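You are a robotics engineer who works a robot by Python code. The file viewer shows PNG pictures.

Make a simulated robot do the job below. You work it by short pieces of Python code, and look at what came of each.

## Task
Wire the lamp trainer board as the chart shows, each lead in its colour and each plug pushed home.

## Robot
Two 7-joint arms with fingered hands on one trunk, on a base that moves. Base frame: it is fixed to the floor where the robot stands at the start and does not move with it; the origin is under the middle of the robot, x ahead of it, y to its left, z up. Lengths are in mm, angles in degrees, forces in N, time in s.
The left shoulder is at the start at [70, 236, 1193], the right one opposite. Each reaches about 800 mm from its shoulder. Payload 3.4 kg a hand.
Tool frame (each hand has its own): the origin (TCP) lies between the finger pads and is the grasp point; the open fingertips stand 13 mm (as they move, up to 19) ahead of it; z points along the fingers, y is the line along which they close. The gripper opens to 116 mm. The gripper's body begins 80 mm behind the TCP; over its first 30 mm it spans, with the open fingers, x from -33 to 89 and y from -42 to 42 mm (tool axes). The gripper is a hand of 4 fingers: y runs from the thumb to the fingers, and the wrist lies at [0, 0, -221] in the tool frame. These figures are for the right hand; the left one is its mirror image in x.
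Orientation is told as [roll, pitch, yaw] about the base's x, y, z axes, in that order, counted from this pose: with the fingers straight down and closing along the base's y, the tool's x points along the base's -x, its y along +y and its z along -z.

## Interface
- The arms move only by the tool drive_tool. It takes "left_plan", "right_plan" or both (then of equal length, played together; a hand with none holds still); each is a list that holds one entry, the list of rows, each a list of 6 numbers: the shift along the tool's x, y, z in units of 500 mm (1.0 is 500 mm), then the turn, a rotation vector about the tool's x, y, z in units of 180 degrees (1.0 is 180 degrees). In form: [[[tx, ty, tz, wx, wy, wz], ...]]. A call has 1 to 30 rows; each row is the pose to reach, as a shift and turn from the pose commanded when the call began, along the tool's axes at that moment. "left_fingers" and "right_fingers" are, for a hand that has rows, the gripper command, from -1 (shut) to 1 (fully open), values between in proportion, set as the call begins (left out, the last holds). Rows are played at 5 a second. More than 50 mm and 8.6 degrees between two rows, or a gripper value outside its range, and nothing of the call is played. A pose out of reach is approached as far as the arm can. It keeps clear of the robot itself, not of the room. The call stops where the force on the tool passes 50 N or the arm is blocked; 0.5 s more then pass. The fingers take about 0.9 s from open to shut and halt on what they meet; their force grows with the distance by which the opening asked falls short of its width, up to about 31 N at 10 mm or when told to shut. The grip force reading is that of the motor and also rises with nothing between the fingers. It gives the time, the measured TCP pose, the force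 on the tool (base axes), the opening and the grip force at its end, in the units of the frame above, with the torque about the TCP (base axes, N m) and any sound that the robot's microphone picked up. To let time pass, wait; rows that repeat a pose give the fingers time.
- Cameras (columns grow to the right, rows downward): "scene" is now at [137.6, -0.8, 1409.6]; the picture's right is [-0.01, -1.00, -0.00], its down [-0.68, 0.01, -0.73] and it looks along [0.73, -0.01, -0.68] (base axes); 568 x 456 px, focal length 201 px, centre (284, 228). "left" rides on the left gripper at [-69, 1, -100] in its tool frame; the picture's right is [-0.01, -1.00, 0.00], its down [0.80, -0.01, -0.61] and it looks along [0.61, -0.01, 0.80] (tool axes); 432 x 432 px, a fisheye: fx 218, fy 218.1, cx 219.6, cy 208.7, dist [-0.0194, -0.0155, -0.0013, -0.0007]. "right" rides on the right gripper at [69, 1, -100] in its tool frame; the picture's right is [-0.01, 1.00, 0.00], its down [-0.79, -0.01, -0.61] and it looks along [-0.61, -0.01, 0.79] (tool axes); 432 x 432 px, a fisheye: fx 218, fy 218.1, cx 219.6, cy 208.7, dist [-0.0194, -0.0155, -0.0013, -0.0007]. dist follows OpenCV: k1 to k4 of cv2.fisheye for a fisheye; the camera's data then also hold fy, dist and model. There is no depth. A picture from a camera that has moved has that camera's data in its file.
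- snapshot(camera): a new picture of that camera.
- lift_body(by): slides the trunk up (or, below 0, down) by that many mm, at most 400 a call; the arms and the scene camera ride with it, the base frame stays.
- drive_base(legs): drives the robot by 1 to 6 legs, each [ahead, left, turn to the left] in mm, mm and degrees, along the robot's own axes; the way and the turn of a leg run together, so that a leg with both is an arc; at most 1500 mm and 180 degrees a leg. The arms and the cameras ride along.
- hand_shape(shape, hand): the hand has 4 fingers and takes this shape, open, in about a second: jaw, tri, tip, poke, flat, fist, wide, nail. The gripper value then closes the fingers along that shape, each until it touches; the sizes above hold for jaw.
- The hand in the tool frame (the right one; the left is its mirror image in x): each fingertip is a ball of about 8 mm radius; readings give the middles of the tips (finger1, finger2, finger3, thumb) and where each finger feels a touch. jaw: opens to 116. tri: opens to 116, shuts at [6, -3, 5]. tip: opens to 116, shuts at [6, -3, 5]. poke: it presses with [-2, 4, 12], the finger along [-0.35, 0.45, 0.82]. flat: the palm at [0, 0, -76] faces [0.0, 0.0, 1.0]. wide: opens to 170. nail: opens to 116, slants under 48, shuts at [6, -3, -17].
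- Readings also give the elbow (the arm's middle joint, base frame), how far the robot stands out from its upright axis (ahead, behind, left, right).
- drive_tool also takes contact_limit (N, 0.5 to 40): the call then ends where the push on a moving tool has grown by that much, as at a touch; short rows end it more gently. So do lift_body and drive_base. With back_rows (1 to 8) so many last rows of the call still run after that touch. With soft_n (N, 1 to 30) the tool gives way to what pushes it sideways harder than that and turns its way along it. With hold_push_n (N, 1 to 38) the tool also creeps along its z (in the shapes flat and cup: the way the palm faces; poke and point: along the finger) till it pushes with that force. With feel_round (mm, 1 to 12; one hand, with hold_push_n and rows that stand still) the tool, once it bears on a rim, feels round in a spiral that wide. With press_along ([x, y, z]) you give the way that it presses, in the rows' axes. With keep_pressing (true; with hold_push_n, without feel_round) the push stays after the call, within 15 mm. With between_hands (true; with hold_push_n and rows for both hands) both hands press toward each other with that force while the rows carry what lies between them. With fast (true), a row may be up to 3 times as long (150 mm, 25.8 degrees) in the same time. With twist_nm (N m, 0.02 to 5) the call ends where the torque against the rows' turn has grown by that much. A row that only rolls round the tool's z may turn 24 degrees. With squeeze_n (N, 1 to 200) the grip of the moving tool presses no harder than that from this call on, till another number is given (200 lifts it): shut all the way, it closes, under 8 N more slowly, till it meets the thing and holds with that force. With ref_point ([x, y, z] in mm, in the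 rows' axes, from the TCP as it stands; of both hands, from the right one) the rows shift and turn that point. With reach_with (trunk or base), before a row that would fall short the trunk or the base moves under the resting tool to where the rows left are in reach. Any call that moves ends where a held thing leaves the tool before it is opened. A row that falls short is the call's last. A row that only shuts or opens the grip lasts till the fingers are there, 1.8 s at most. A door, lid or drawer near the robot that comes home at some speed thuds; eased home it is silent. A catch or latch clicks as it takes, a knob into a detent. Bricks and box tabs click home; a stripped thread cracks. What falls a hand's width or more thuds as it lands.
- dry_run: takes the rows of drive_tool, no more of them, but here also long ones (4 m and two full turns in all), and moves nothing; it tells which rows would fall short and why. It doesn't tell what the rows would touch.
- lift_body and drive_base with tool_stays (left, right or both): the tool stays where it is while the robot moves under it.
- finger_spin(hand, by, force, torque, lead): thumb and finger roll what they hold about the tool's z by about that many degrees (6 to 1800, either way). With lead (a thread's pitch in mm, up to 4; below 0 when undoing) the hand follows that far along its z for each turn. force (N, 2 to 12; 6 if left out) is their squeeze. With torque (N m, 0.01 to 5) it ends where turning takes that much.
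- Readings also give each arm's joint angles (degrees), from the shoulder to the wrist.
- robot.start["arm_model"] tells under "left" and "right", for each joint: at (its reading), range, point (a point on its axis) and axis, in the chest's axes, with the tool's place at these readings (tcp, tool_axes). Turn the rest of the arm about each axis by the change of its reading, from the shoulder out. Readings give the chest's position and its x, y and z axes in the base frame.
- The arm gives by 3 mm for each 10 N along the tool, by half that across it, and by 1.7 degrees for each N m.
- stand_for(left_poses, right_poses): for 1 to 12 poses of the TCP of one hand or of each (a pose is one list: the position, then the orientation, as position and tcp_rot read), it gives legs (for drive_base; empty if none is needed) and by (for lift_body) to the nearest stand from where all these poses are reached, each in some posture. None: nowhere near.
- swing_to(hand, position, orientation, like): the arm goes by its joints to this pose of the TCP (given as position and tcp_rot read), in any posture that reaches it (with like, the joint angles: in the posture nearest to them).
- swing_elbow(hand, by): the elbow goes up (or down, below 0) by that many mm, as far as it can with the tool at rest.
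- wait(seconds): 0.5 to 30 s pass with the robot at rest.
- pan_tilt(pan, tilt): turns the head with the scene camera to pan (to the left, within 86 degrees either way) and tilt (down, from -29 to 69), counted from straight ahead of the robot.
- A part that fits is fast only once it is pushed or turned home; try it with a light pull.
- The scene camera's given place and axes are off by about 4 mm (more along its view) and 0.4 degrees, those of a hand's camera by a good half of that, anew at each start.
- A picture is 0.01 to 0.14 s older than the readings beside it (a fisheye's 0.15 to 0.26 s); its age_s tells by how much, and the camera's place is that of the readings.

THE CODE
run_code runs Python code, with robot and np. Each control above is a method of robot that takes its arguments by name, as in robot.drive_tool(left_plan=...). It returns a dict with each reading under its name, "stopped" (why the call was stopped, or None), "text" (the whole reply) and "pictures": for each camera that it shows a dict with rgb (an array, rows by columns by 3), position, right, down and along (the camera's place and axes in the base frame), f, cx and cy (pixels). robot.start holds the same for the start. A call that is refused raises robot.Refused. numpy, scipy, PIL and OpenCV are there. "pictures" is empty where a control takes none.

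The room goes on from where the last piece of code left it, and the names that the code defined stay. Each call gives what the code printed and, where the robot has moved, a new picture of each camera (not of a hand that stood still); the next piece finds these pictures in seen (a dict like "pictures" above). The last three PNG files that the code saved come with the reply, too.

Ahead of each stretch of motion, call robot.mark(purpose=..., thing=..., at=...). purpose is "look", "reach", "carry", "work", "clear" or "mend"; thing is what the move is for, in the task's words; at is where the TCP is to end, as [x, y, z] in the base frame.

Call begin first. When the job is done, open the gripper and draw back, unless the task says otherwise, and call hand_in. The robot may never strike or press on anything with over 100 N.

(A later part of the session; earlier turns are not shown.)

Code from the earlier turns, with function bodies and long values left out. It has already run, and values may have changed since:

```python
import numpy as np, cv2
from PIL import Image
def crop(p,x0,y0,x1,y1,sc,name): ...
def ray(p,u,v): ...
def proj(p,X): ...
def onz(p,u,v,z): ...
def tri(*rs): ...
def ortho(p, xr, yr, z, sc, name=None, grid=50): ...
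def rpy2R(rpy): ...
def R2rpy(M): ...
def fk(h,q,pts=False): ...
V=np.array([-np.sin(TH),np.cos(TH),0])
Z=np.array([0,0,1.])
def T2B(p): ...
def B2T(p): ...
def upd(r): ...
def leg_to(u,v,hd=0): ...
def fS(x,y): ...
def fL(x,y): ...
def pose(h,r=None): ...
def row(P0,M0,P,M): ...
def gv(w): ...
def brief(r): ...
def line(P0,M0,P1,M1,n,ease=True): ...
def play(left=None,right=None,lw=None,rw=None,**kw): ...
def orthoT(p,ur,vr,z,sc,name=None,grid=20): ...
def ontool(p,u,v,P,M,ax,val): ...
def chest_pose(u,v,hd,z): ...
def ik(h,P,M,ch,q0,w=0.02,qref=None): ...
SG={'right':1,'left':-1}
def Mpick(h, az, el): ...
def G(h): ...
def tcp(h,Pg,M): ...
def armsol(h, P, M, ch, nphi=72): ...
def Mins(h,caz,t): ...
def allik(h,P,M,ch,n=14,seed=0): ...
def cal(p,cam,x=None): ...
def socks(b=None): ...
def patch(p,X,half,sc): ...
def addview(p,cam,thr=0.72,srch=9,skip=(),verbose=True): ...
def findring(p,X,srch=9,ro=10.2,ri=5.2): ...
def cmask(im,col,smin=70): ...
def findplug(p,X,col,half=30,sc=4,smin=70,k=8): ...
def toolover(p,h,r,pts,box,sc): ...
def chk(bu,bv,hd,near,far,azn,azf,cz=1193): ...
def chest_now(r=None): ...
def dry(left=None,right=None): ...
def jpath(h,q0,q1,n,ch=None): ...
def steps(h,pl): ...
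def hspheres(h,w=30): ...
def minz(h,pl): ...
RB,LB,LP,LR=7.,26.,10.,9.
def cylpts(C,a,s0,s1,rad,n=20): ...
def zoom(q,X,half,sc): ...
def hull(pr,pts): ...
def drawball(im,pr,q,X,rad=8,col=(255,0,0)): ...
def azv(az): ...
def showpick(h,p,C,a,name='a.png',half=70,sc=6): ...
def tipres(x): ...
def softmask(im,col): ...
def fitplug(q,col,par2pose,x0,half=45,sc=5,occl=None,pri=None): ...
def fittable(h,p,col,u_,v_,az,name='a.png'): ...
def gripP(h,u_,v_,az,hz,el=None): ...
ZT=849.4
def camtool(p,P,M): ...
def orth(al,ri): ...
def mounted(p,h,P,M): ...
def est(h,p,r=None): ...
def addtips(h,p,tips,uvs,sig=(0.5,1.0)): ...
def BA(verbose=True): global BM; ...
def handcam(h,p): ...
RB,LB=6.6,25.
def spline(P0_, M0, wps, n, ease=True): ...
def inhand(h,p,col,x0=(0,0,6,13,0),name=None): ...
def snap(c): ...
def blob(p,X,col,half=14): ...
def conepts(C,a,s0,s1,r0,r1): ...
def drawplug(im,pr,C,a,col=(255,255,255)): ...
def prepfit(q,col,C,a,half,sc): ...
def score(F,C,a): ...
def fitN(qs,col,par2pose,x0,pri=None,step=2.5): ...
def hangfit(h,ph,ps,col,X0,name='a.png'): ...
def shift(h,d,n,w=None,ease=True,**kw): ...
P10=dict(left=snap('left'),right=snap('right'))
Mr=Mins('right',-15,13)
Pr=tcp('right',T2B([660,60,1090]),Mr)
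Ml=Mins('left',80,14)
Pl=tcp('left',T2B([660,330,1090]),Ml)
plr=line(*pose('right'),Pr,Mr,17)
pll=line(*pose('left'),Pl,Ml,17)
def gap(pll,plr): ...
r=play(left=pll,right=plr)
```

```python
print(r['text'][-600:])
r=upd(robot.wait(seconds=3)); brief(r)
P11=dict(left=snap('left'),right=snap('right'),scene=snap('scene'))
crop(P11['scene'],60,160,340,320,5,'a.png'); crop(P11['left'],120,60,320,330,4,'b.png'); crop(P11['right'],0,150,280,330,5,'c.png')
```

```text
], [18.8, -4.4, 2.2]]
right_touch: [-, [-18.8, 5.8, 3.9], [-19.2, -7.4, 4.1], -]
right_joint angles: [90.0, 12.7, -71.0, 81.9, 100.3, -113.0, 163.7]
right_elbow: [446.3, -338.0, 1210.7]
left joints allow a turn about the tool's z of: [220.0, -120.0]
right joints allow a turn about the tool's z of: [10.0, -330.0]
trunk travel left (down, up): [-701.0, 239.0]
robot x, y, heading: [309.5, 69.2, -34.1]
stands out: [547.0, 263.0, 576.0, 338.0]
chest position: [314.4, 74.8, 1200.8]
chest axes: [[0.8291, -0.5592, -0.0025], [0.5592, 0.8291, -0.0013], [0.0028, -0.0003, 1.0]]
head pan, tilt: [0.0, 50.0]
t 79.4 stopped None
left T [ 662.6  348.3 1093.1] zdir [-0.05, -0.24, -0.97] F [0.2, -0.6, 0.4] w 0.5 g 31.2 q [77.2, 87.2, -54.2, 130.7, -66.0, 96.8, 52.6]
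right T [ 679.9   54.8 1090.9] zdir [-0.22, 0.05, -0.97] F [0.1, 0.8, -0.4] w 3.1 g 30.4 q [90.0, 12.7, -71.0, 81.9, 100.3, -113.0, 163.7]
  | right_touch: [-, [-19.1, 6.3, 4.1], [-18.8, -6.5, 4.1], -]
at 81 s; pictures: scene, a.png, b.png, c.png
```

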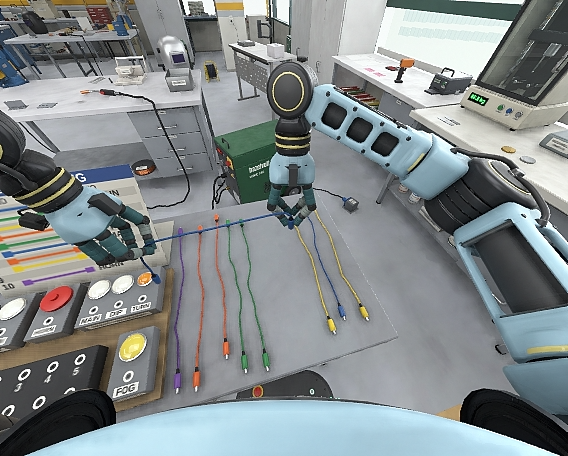

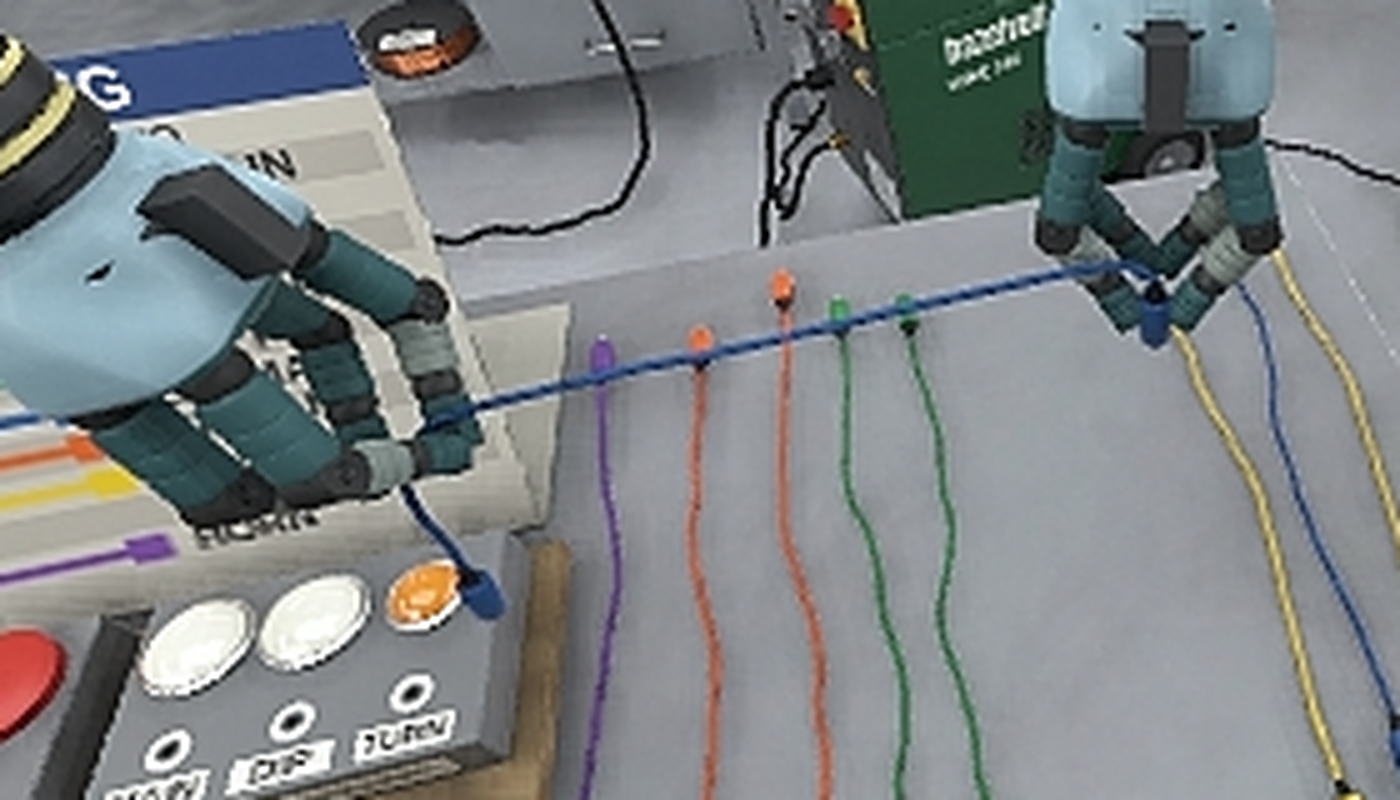

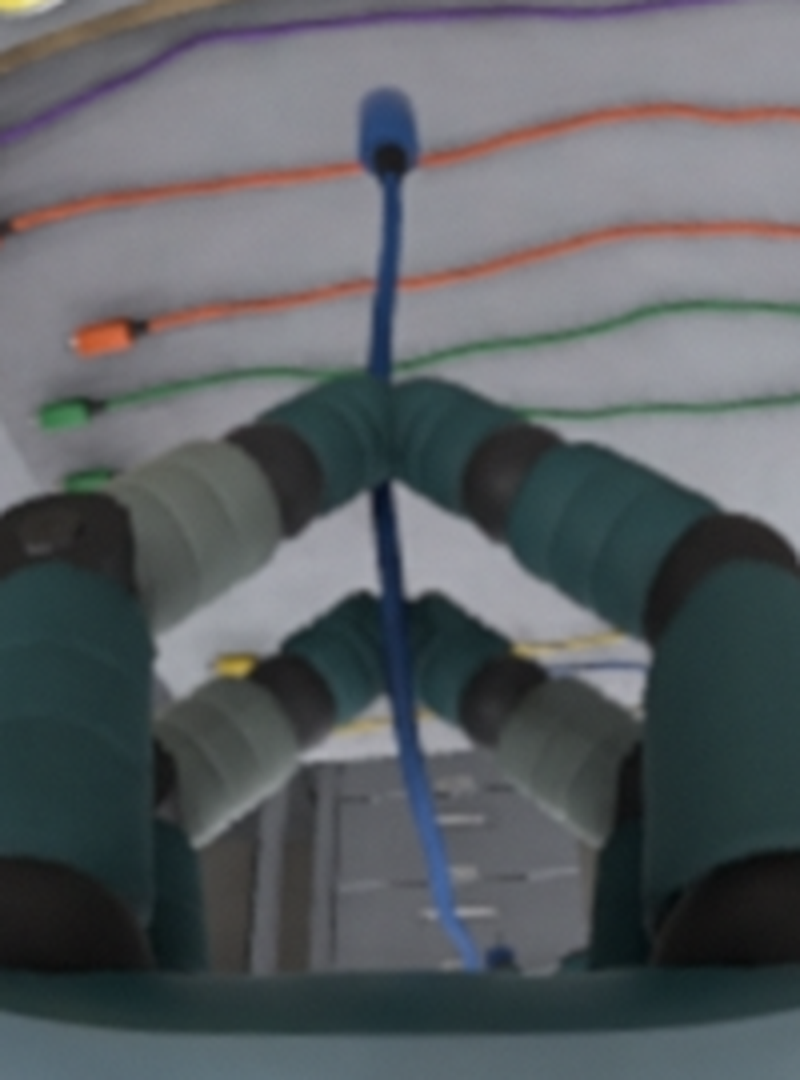

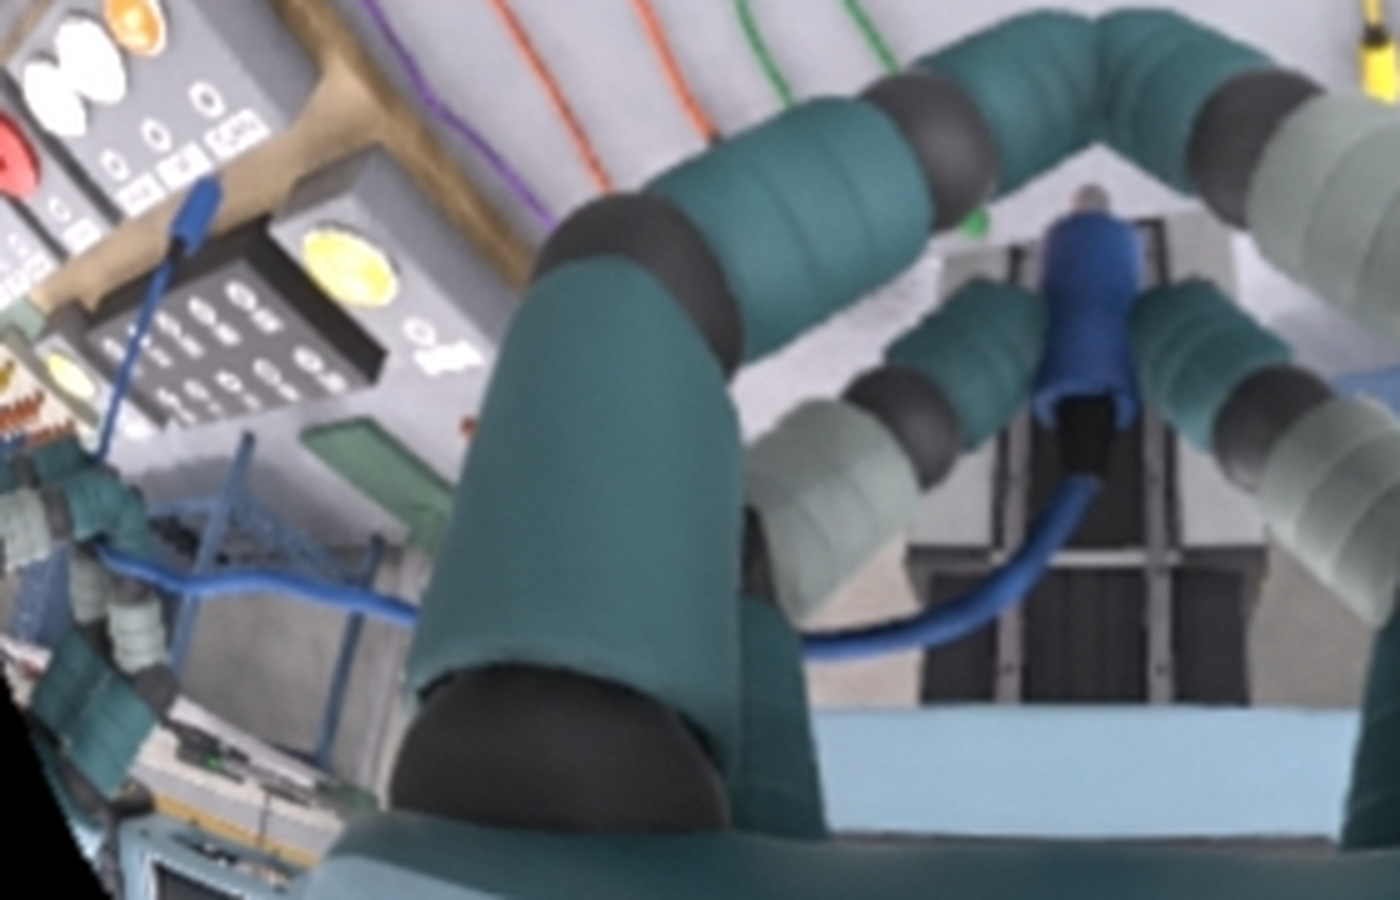

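```python
Mr=Mpick('right',0,0); Pr=tcp('right',T2B([795,29,1295]),Mr)
Ml=Mins('left',90,14)
plr=line(*pose('right'),Pr,Mr,16)+[(Pr,Mr)]*6
P,M=pose('left')
pll=spline(P,M,[(tcp('left',T2B([690,310,1060]),Ml),Ml),(tcp('left',T2B([720,200,1000]),Ml),Ml),(tcp('left',T2B([734,30,965]),Ml),Ml)],22)
t=np.arange(1,23)/22; tt=np.interp(t,[0,0.25,0.5,0.75,0.9,1],[0,0.06,0.3,0.72,0.94,1])
dense=[(P,M)]+spline(P,M,[(tcp('left',T2B([690,310,1060]),Ml),Ml),(tcp('left',T2B([720,200,1000]),Ml),Ml),(tcp('left',T2B([734,30,965]),Ml),Ml)],200,False)
pll=[dense[int(round(a*200))] for a in tt]
print(steps('right',plr),steps('left',pll)); g_,L_=gap(pll,plr); print(g_,L_); print([round(p_[2]-(385-l)-45-ZT) for (p_,m_),l in zip(pll,L_)]); dry(left=pll,right=plr)
```

```text
(np.float64(19.479760143976204), np.float64(8.090782948063438)) (np.float64(28.879330764722088), np.float64(3.23043897531565))
[222, 223, 225, 228, 232, 235, 233, 227, 221, 214, 204, 185, 165, 149, 134, 120, 103, 89, 77, 68, 64, 61] [269, 270, 272, 275, 279, 284, 288, 292, 297, 304, 311, 316, 321, 327, 333, 338, 336, 335, 335, 335, 335, 336]
[80, 78, 76, 77, 78, 77, 71, 66, 62, 61, 60, 53, 47, 45, 44, 42, 34, 28, 25, 22, 21, 22]
every row is in reach
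left fingertips at the last pose, as now bent (base frame): [[708.0, -177.0, 955.0], [697.0, -211.0, 967.0], [705.0, -214.0, 967.0], [716.0, -179.0, 956.0]]
right fingertips at the last pose, as now bent (base frame): [[755.0, -240.0, 1332.0], [754.0, -245.0, 1294.0], [762.0, -224.0, 1294.0], [757.0, -231.0, 1332.0]]
at 85 s; pictures: scene
```

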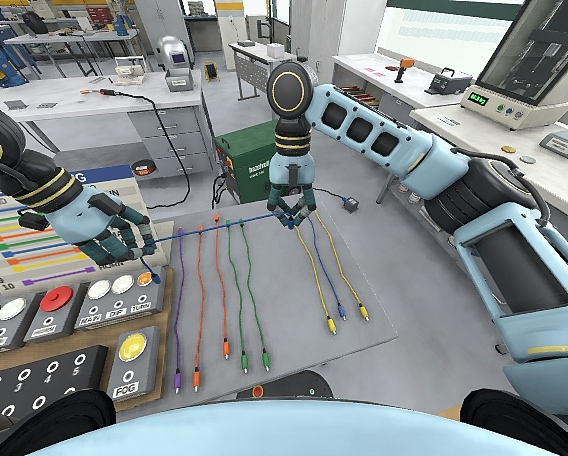

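```python
robot.mark(purpose="mend",thing="free plug of the blue lead",at=list(pll[-1][0]))
r=play(left=pll,right=plr)
r=upd(robot.hand_shape(shape="tip",hand="left")); brief(r)
r=upd(robot.wait(seconds=8))
P12=dict(left=snap('left'),scene=snap('scene'))
crop(P12['left'],140,100,300,330,4,'a.png');crop(P12['scene'],240,180,340,290,8,'b.png')
```

```text
t 91.3 stopped None
left T [732.7  48.7 963.2] zdir [0.0, -0.24, -0.97] F [0.7, -1.0, -0.2] w 0.5 g 31.0 q [73.0, 22.7, -74.4, 94.2, -103.7, 85.7, 82.6]
right T [ 787.7   28.6 1312.4] zdir [1.0, -0.0, 0.0] F [0.4, 0.3, 0.1] w 3.1 g 30.4 q [90.8, 31.1, -69.6, 124.0, 15.0, -80.7, 163.3]
  | right_touch: [-, [-19.2, 6.2, 3.9], [-19.3, -6.7, 3.4], -]
t 92.5 stopped None
left T [732.8  48.7 963.3] zdir [0.0, -0.24, -0.97] F [-0.2, -0.7, -0.5] w 115.6 g 0.1 q [73.0, 22.7, -74.4, 94.2, -103.7, 85.7, 82.6]
right T [ 788.1   28.4 1312.7] zdir [1.0, -0.0, 0.0] F [-0.6, 0.1, -0.9] w 3.1 g 31.1 q [90.8, 31.1, -69.6, 123.9, 15.1, -80.6, 163.3]
  | right_touch: [-, [-18.8, 6.5, 4.3], [-18.7, -6.9, 4.4], -]
at 101 s; pictures: scene, right, left, a.png, b.png
```

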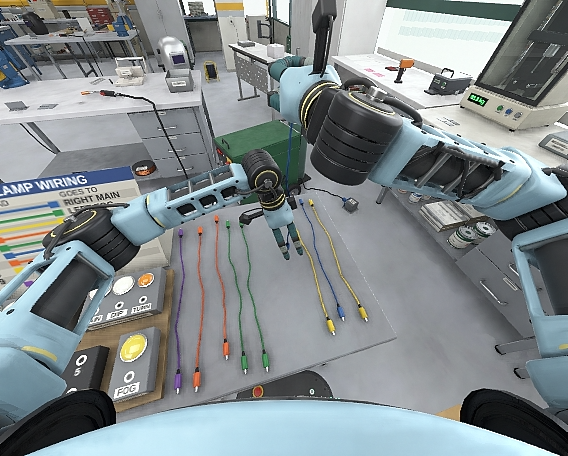

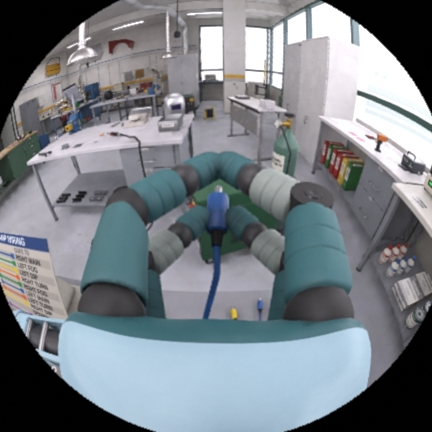

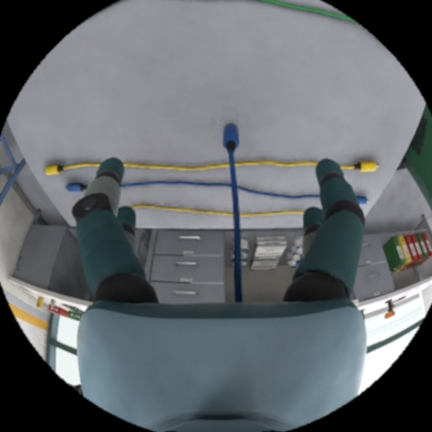

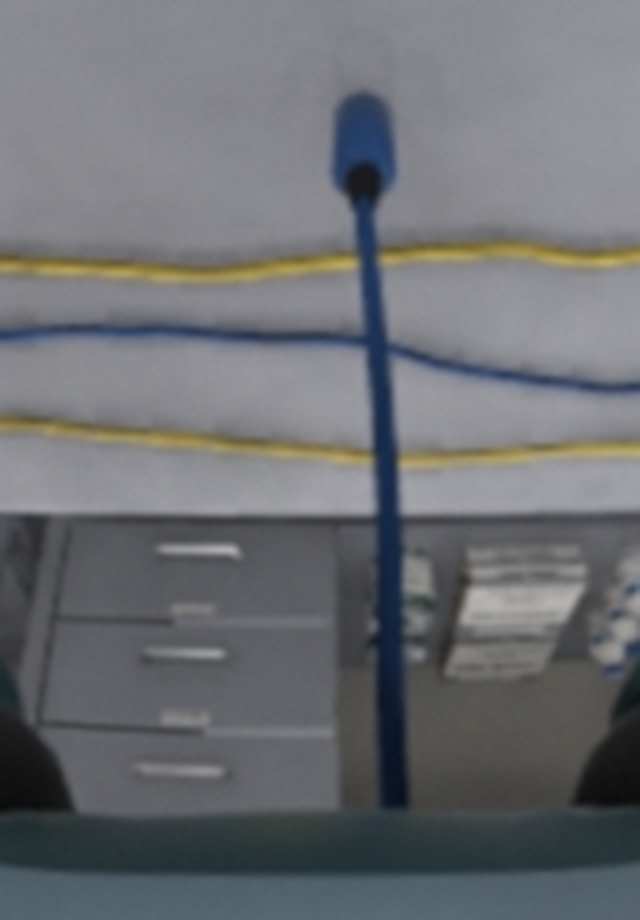

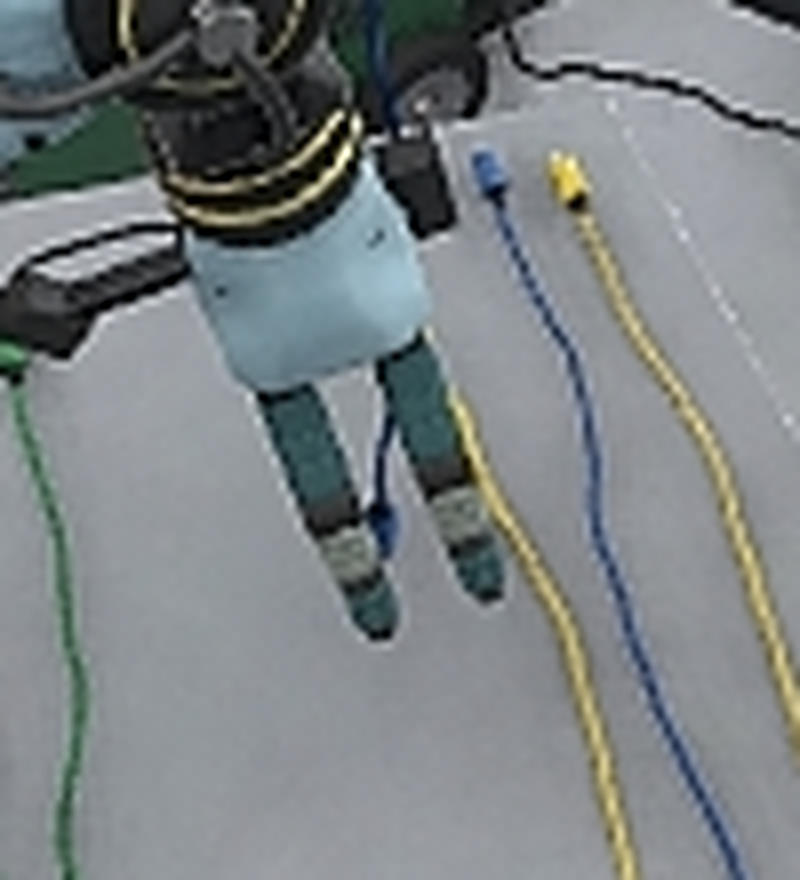

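```python
q,P,M=handcam('left',P12['left']); qs=cal(P12['scene'],'scene')
X,e=tri(ray(q,140+362/4,100+183/4),ray(qs,240+380/8,180+512/8)); print('relief',B2T(X),e)
x,im=fitN([q,qs],'blue',lambda x:(T2B(x),-Z),B2T(X-Z*16)); Image.fromarray(im).save('a.png'); g=P+M@G('left'); print(x,B2T(g))
x1,im=fitN([q],'blue',lambda x:(T2B([x[0],x[1],886]),-Z),x[:2]); print(x1); Image.fromarray(im).save('b.png')
```

```text
relief [741.3  41.1 898.7] [0.6, 0.6]
[742.5  38.3 881.2] [732.3  28.6 963.9]
[742.2  41.3]
at 101 s; pictures: a.png, b.png
```

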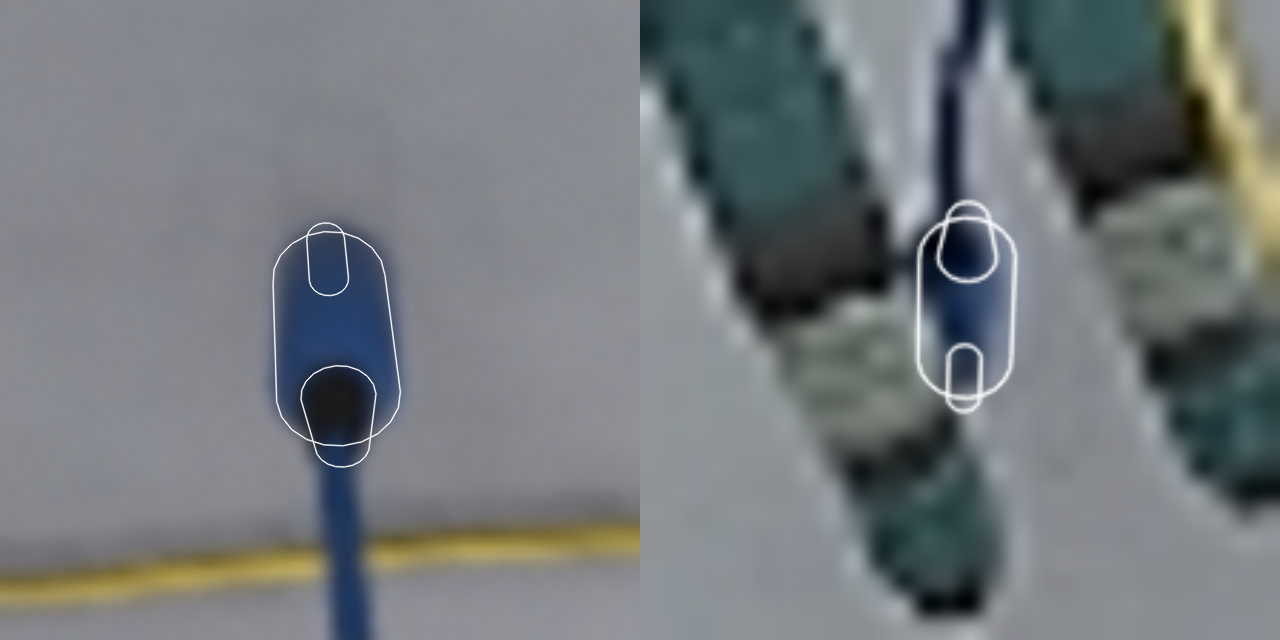

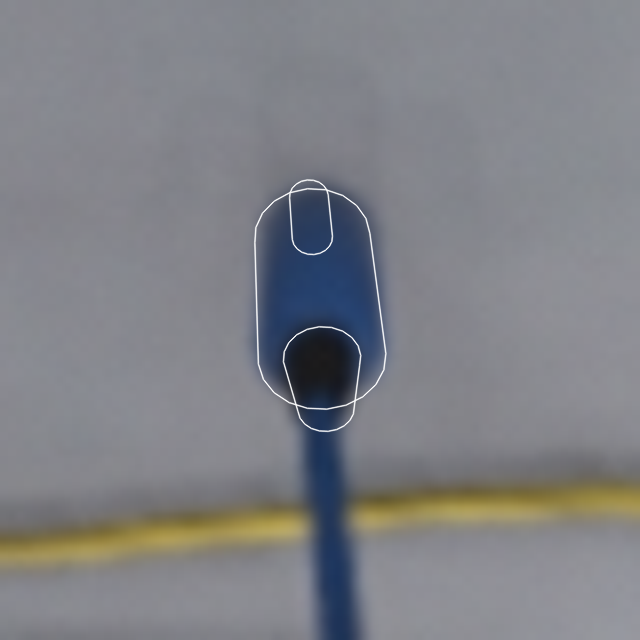

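```python
d=T2B([742,68,890])-g
robot.mark(purpose="mend",thing="free plug of the blue lead",at=list(pose('left')[0]+d-V*28))
r=shift('left',d,8,w=30)
r=upd(robot.wait(seconds=3))
P13=dict(left=snap('left'),scene=snap('scene'))
X,P,M=hangfit('left',P13['left'],P13['scene'],'blue',T2B([742,40,883]))
q13=handcam('left',P13['left'])[0]
x,im=fitN([q,q13],'blue',lambda x:(T2B(x),-Z),B2T(X)); print('two left views',x); Image.fromarray(im).save('b.png')
```

```text
t 102.9 stopped None
left T [742.2  89.4 888.3] zdir [0.0, -0.24, -0.97] F [-0.5, 0.0, -0.2] w 30.0 g 0.0 q [65.5, 30.2, -77.8, 95.9, -108.3, 77.6, 77.3]
right T [ 788.2   28.7 1312.7] zdir [1.0, -0.0, 0.0] F [-0.4, -0.4, -0.7] w 3.1 g 31.1 q [90.8, 31.1, -69.6, 123.9, 15.1, -80.6, 163.3]
  | right_touch: [-, [-18.5, 6.1, 3.9], [-19.8, -6.9, 4.2], -]
blob [741.4  41.4 884.2] [0.3, 0.3] fit [740.9  40.5 885.7] grip now [741.9  69.6 888.9]
two left views [741.5  41.7 886.4]
at 106 s; pictures: scene, left, a.png, b.png
```

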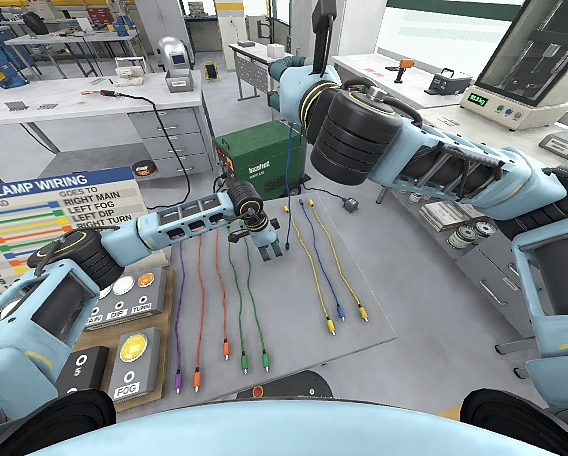

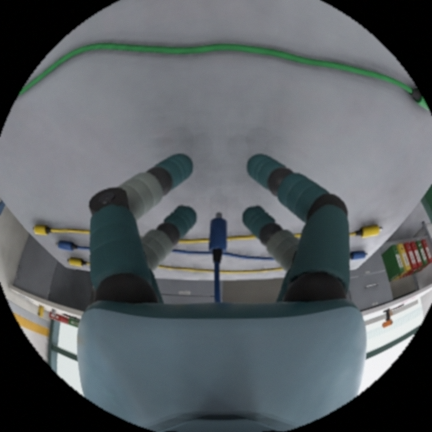

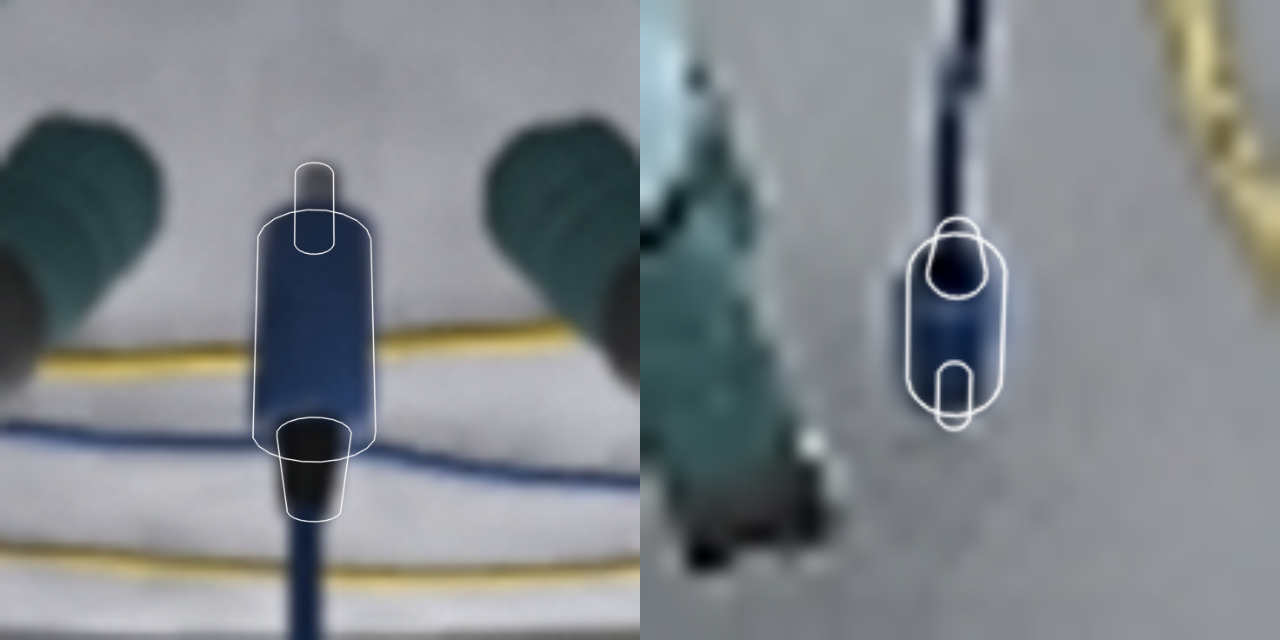

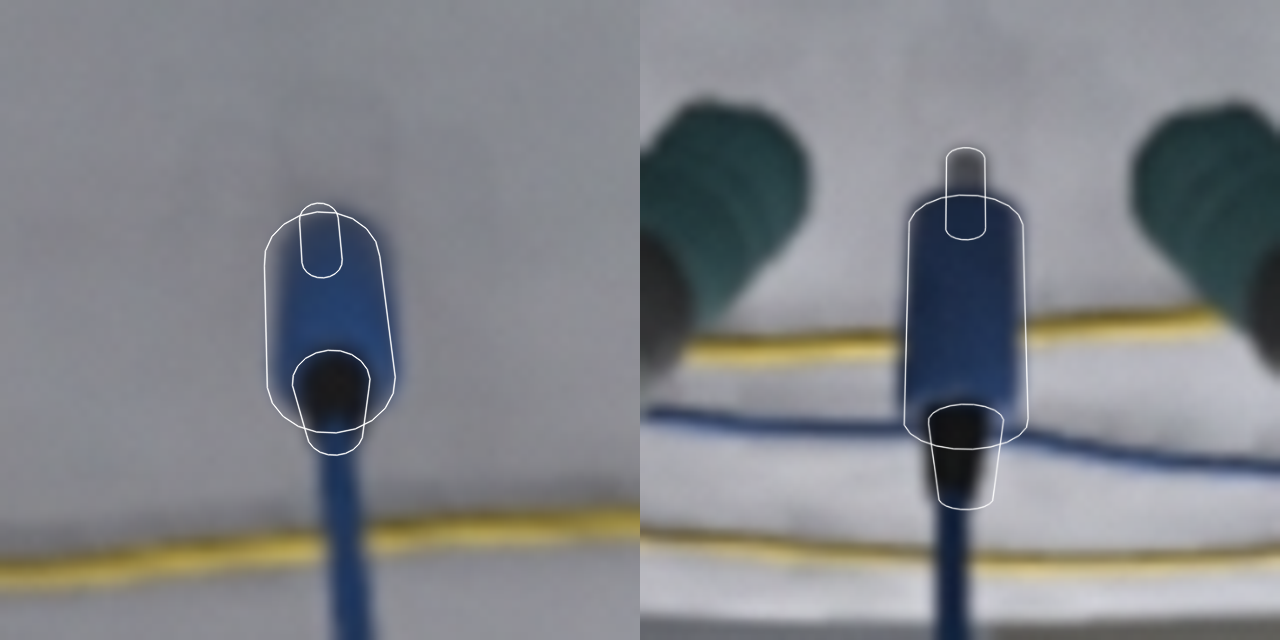

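```python
d=T2B([741.4,42.3,891.2])-(P+M@G('left')); print(B2T(d))
r=shift('left',d,5)
P14=dict(left=snap('left'))
r=upd(robot.drive_tool(left_plan=[[[0,0,0,0,0,0]]],left_fingers=-1,squeeze_n=10)); brief(r); print(r['left_fingertips'])
def touches(h,n=4):
    T_=[];F_=[]
    for i in range(n):
        r=upd(robot.wait(seconds=0.5)); t=r.get(h+'_touch'); 
        T_.append(t);F_.append(r[h+'_fingertips'])
    return T_,np.mean(F_,0)
T_,F_=touches('left'); print(T_,F_)
P15=dict(left=snap('left'))
Image.fromarray(np.hstack([P10['left']['rgb'][150:270,170:270],P15['left']['rgb'][150:270,170:270]])).resize((1400,840),Image.BICUBIC).save('a.png')
```

```text
[ -0.5 -27.3   2.3]
t 107.5 stopped None
left T [740.4  61.4 891.3] zdir [0.0, -0.24, -0.97] F [0.8, 0.1, 0.3] w 30.1 g 0.0 q [66.5, 24.8, -78.1, 91.6, -108.7, 78.3, 78.4]
right T [ 788.1   28.6 1312.7] zdir [1.0, -0.0, 0.0] F [0.1, -0.1, -0.3] w 3.1 g 30.4 q [90.8, 31.0, -69.6, 123.9, 15.1, -80.6, 163.3]
  | right_touch: [-, [-18.9, 5.6, 4.2], [-18.8, -7.1, 4.5], -]
t 109.4 stopped None
left T [740.4  61.2 891.6] zdir [0.0, -0.24, -0.97] F [0.4, -0.5, -0.8] w 2.0 g 9.8 q [66.5, 24.8, -78.1, 91.6, -108.7, 78.3, 78.4]
right T [ 788.2   28.5 1312.7] zdir [1.0, -0.0, 0.0] F [0.6, 0.1, -0.5] w 3.1 g 30.8 q [90.8, 31.1, -69.6, 123.9, 15.1, -80.6, 163.3]
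  | left_touch: [-, [19.2, 7.4, 4.2], [18.0, -6.6, 3.2], -]
  | right_touch: [-, [-19.2, 6.9, 3.8], [-19.0, -7.4, 4.6], -]
[[-19.5, 6.4, 4.0], [19.0, 12.7, 3.6], [19.3, -12.9, 3.6], [-18.7, -5.1, 4.4]]
[[None, [18.9, 6.8, 4.3], [18.3, -7.3, 3.7], None], [None, [19.0, 6.8, 3.9], [17.8, -7.2, 4.3], None], [None, [18.9, 7.6, 3.9], [18.0, -6.7, 5.0], None], [None, [18.8, 7.2, 4.2], [18.8, -6.6, 4.6], None]] [[-19.5   6.4   4. ]
 [ 19.   12.7   3.6]
 [ 18.8 -12.4   4.6]
 [-18.7  -5.1   4.4]]
at 111 s; pictures: scene, left, a.png
```

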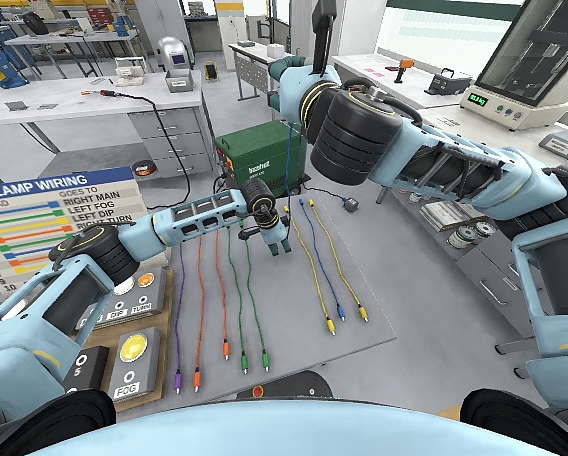

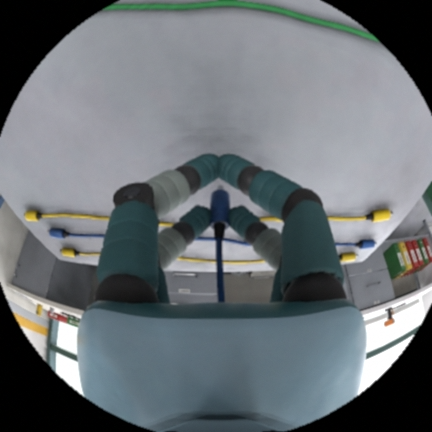

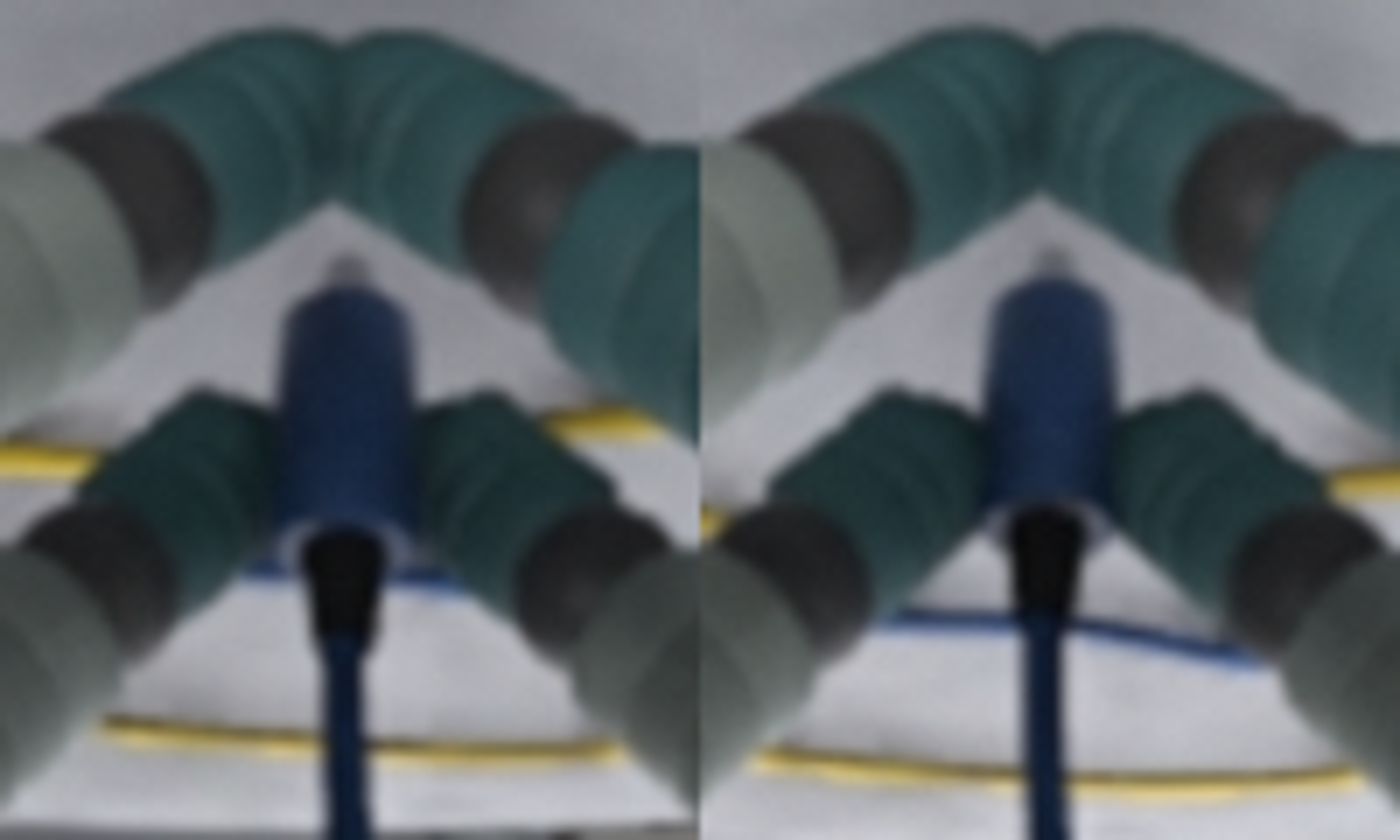

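```python
def inhand(h,p,col,off=0.,t0=13,s0=6,tsig=None):
    q=cal(mounted(p,h,np.zeros(3),np.eye(3)),h); sg=SG[h]
    def pp(x):
        t,yw=np.radians(x[2]),np.radians(x[3])
        a=np.array([sg*np.sin(t)*np.cos(yw),np.sin(yw),np.cos(t)*np.cos(yw)]); nrm=np.array([sg*np.cos(t),0,-np.sin(t)])
        return np.array([-19.*sg,0,4.0])+nrm*off+np.array([0,x[0],0])+a*x[1],a
    x,im=fitN([q],col,pp,[0,s0,t0,0],pri=(None if tsig is None else lambda x:60*((x[2]-t0)/tsig)**2))
    C,a=pp(x); return x,C+a*(LB/2+LP),a,im
P15['right']=snap('right'); ims=[]
for h,p,off in(('right',P15['right'],-0.3),('left',P10['left'],2.8),('left',P15['left'],1.0)):
    x,tip,a,im=inhand(h,p,'blue',off,tsig=3); print(h,x,tip); ims.append(im)
Image.fromarray(np.hstack(ims)).save('a.png')
```

```text
right [-0.5  5.  18.4  1. ] [-10.6  -0.1  30.2]
left [-0.   3.1 15.3 -1.9] [ 9.6 -0.9 28. ]
left [-0.2  7.3 14.3 -1.7] [10.7 -1.1 32.6]
at 111 s; pictures: a.png
```

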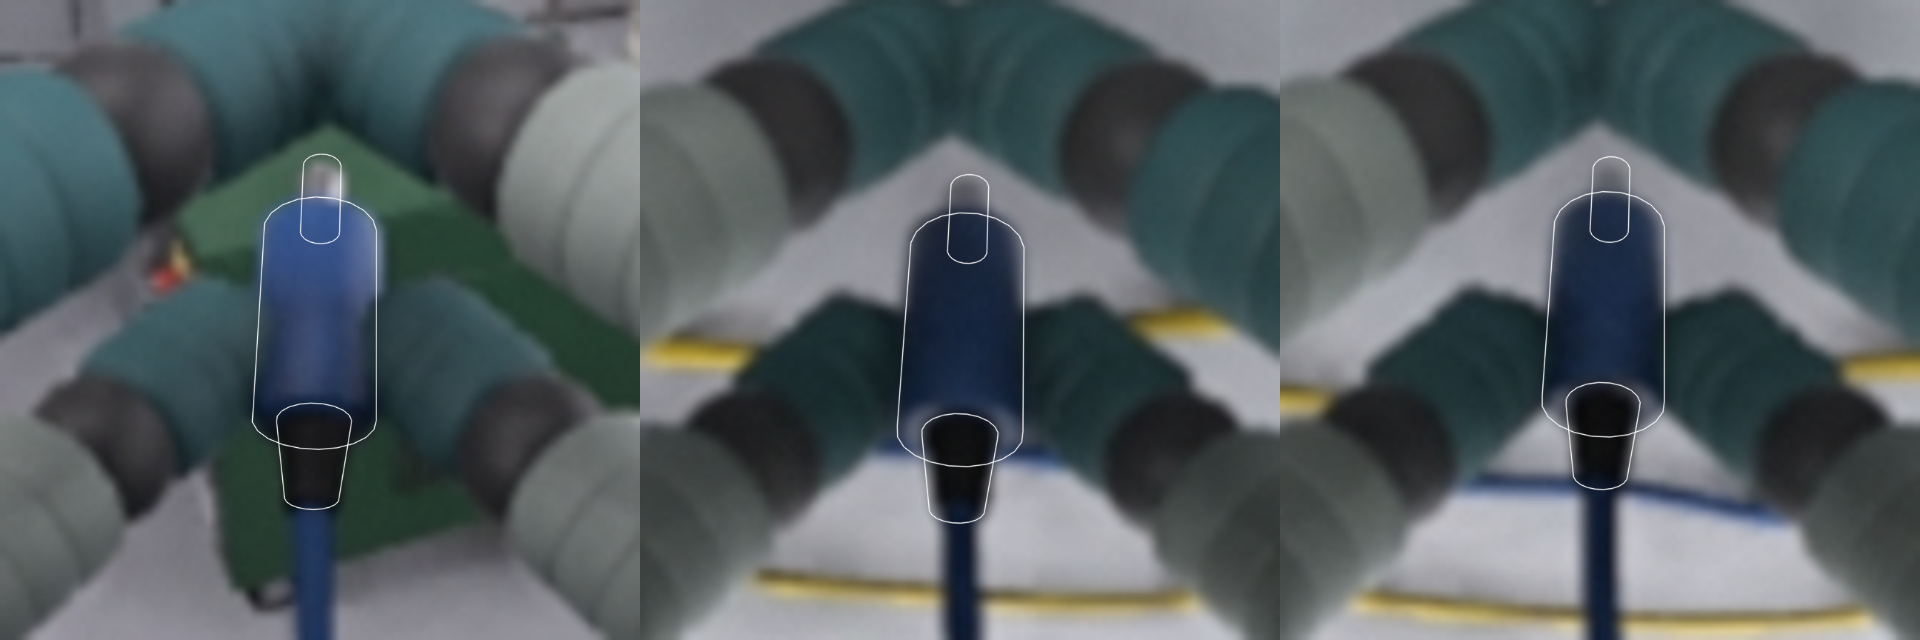

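```python
RB,LB=6.9,26.
Mr=Mins('right',-15,13); Pr=tcp('right',T2B([660,60,1090]),Mr)
Ml=Mins('left',80,14); Pl=tcp('left',T2B([660,330,1090]),Ml)
plr=line(*pose('right'),Pr,Mr,17); pll=line(*pose('left'),Pl,Ml,17); print(gap(pll,plr))
robot.mark(purpose="carry",thing="blue lead to fuse 1 and right main",at=list(Pr))
r=play(left=pll,right=plr); print(r['left_fingertips'])
P16=dict(left=snap('left'),right=snap('right')); ims=[]
for h,off in(('right',-0.3),('left',1.0)):
    x,tip,a,im=inhand(h,P16[h],'blue',off,tsig=3); print(h,x,tip); ims.append(im)
Image.fromarray(np.hstack(ims)).save('a.png')
```

```text
([125, 115, 106, 98, 94, 94, 100, 111, 127, 145, 159, 174, 186, 196, 205, 214, 222], [392, 374, 353, 331, 309, 287, 266, 249, 236, 228, 225, 227, 233, 242, 252, 261, 270])
t 116.3 stopped None
left T [ 664.   349.7 1089.5] zdir [-0.04, -0.24, -0.97] F [-0.6, -0.3, -0.4] w 1.6 g 10.3 q [78.2, 88.3, -57.0, 131.5, -67.0, 95.0, 51.4]
right T [ 679.7   54.6 1090.2] zdir [-0.22, 0.06, -0.97] F [-1.0, -0.3, -0.4] w 3.1 g 30.7 q [97.4, 14.9, -81.6, 82.3, 108.3, -105.5, 161.2]
  | left_touch: [-, [18.6, 7.4, 3.5], [18.0, -6.7, 4.7], -]
  | right_touch: [-, [-19.9, 5.6, 4.2], [-18.5, -7.5, 3.5], -]
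[[-19.5, 6.4, 4.0], [19.0, 12.7, 3.6], [18.8, -12.4, 4.6], [-18.7, -5.1, 4.4]]
right [-0.2  4.4 16.4  1.7] [-11.6   0.6  30.4]
left [-0.3  6.3 12.7 -1.9] [11.6 -1.3 32.4]
at 116 s; pictures: scene, right, left, a.png
```

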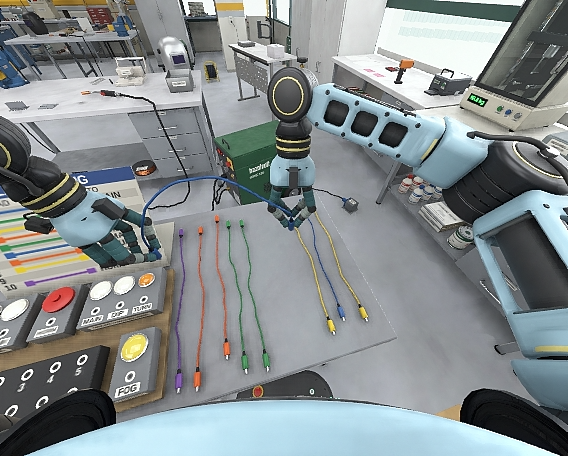

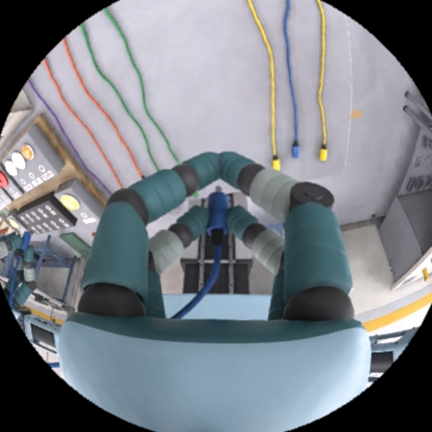

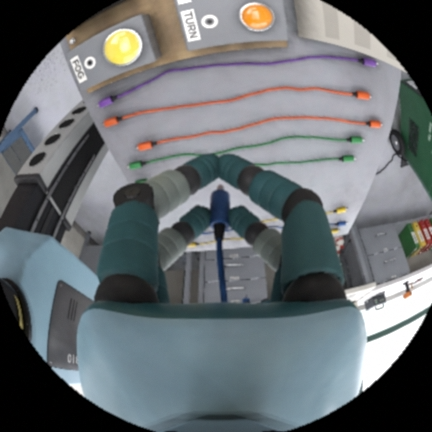

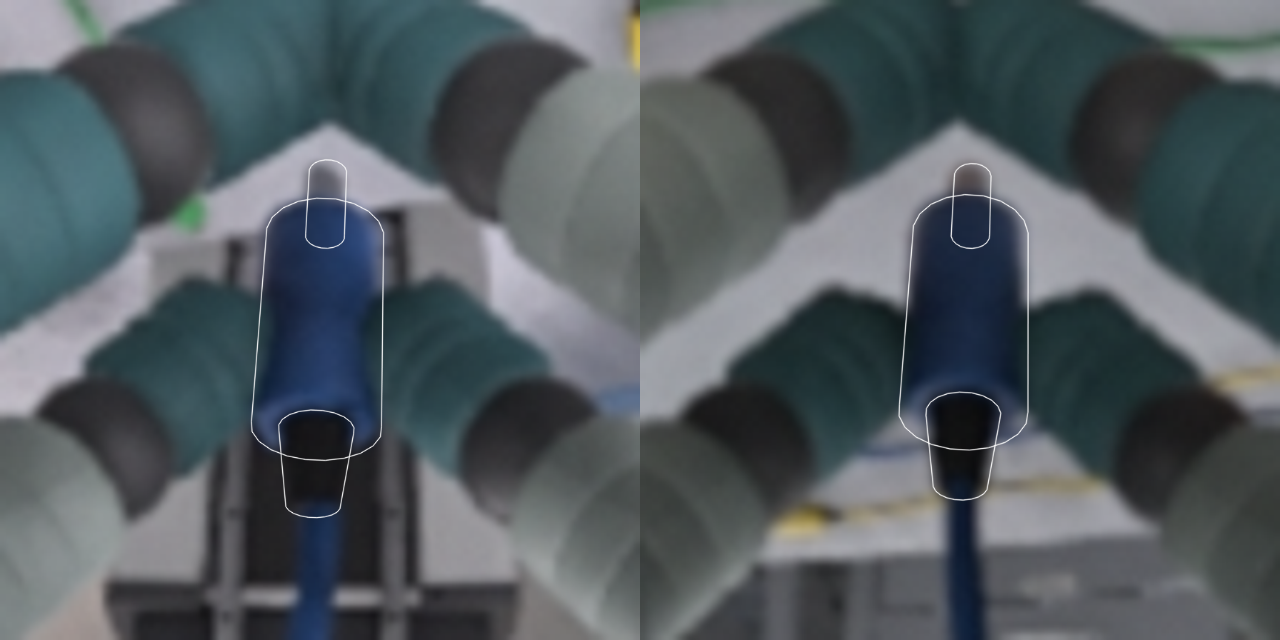

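```python
lg=leg_to(170,640,0); print(lg)
robot.mark(purpose="carry",thing="blue lead to fuse 1 and right main",at=list(T2B([600,636,1090])))
r=upd(robot.drive_base(legs=[lg])); brief(r); print(r['robot x, y, heading'],B2T(r['chest position']))
```

```text
[-159.69425669724205, 456.94858786938397, 14.800000000000002]
t 120.0 stopped None
left T [ 507.   916.9 1090.5] zdir [0.02, -0.24, -0.97] F [0.0, -0.8, -0.5] w 1.6 g 9.9 q [78.2, 88.3, -57.1, 131.5, -67.0, 95.0, 51.4]
right T [ 598.3  634.8 1090.5] zdir [-0.22, 0.0, -0.97] F [-0.4, 0.3, 0.0] w 3.1 g 30.8 q [97.4, 14.9, -81.6, 82.3, 108.3, -105.5, 161.2]
  | left_touch: [-, [18.6, 6.5, 4.4], [18.9, -7.2, 4.4], -]
  | right_touch: [-, [-19.4, 6.2, 3.4], [-19.2, -6.8, 4.3], -]
[376.4, 555.2, -19.5] [ 173.6  648.5 1208. ]
at 120 s; pictures: scene, right, left
```

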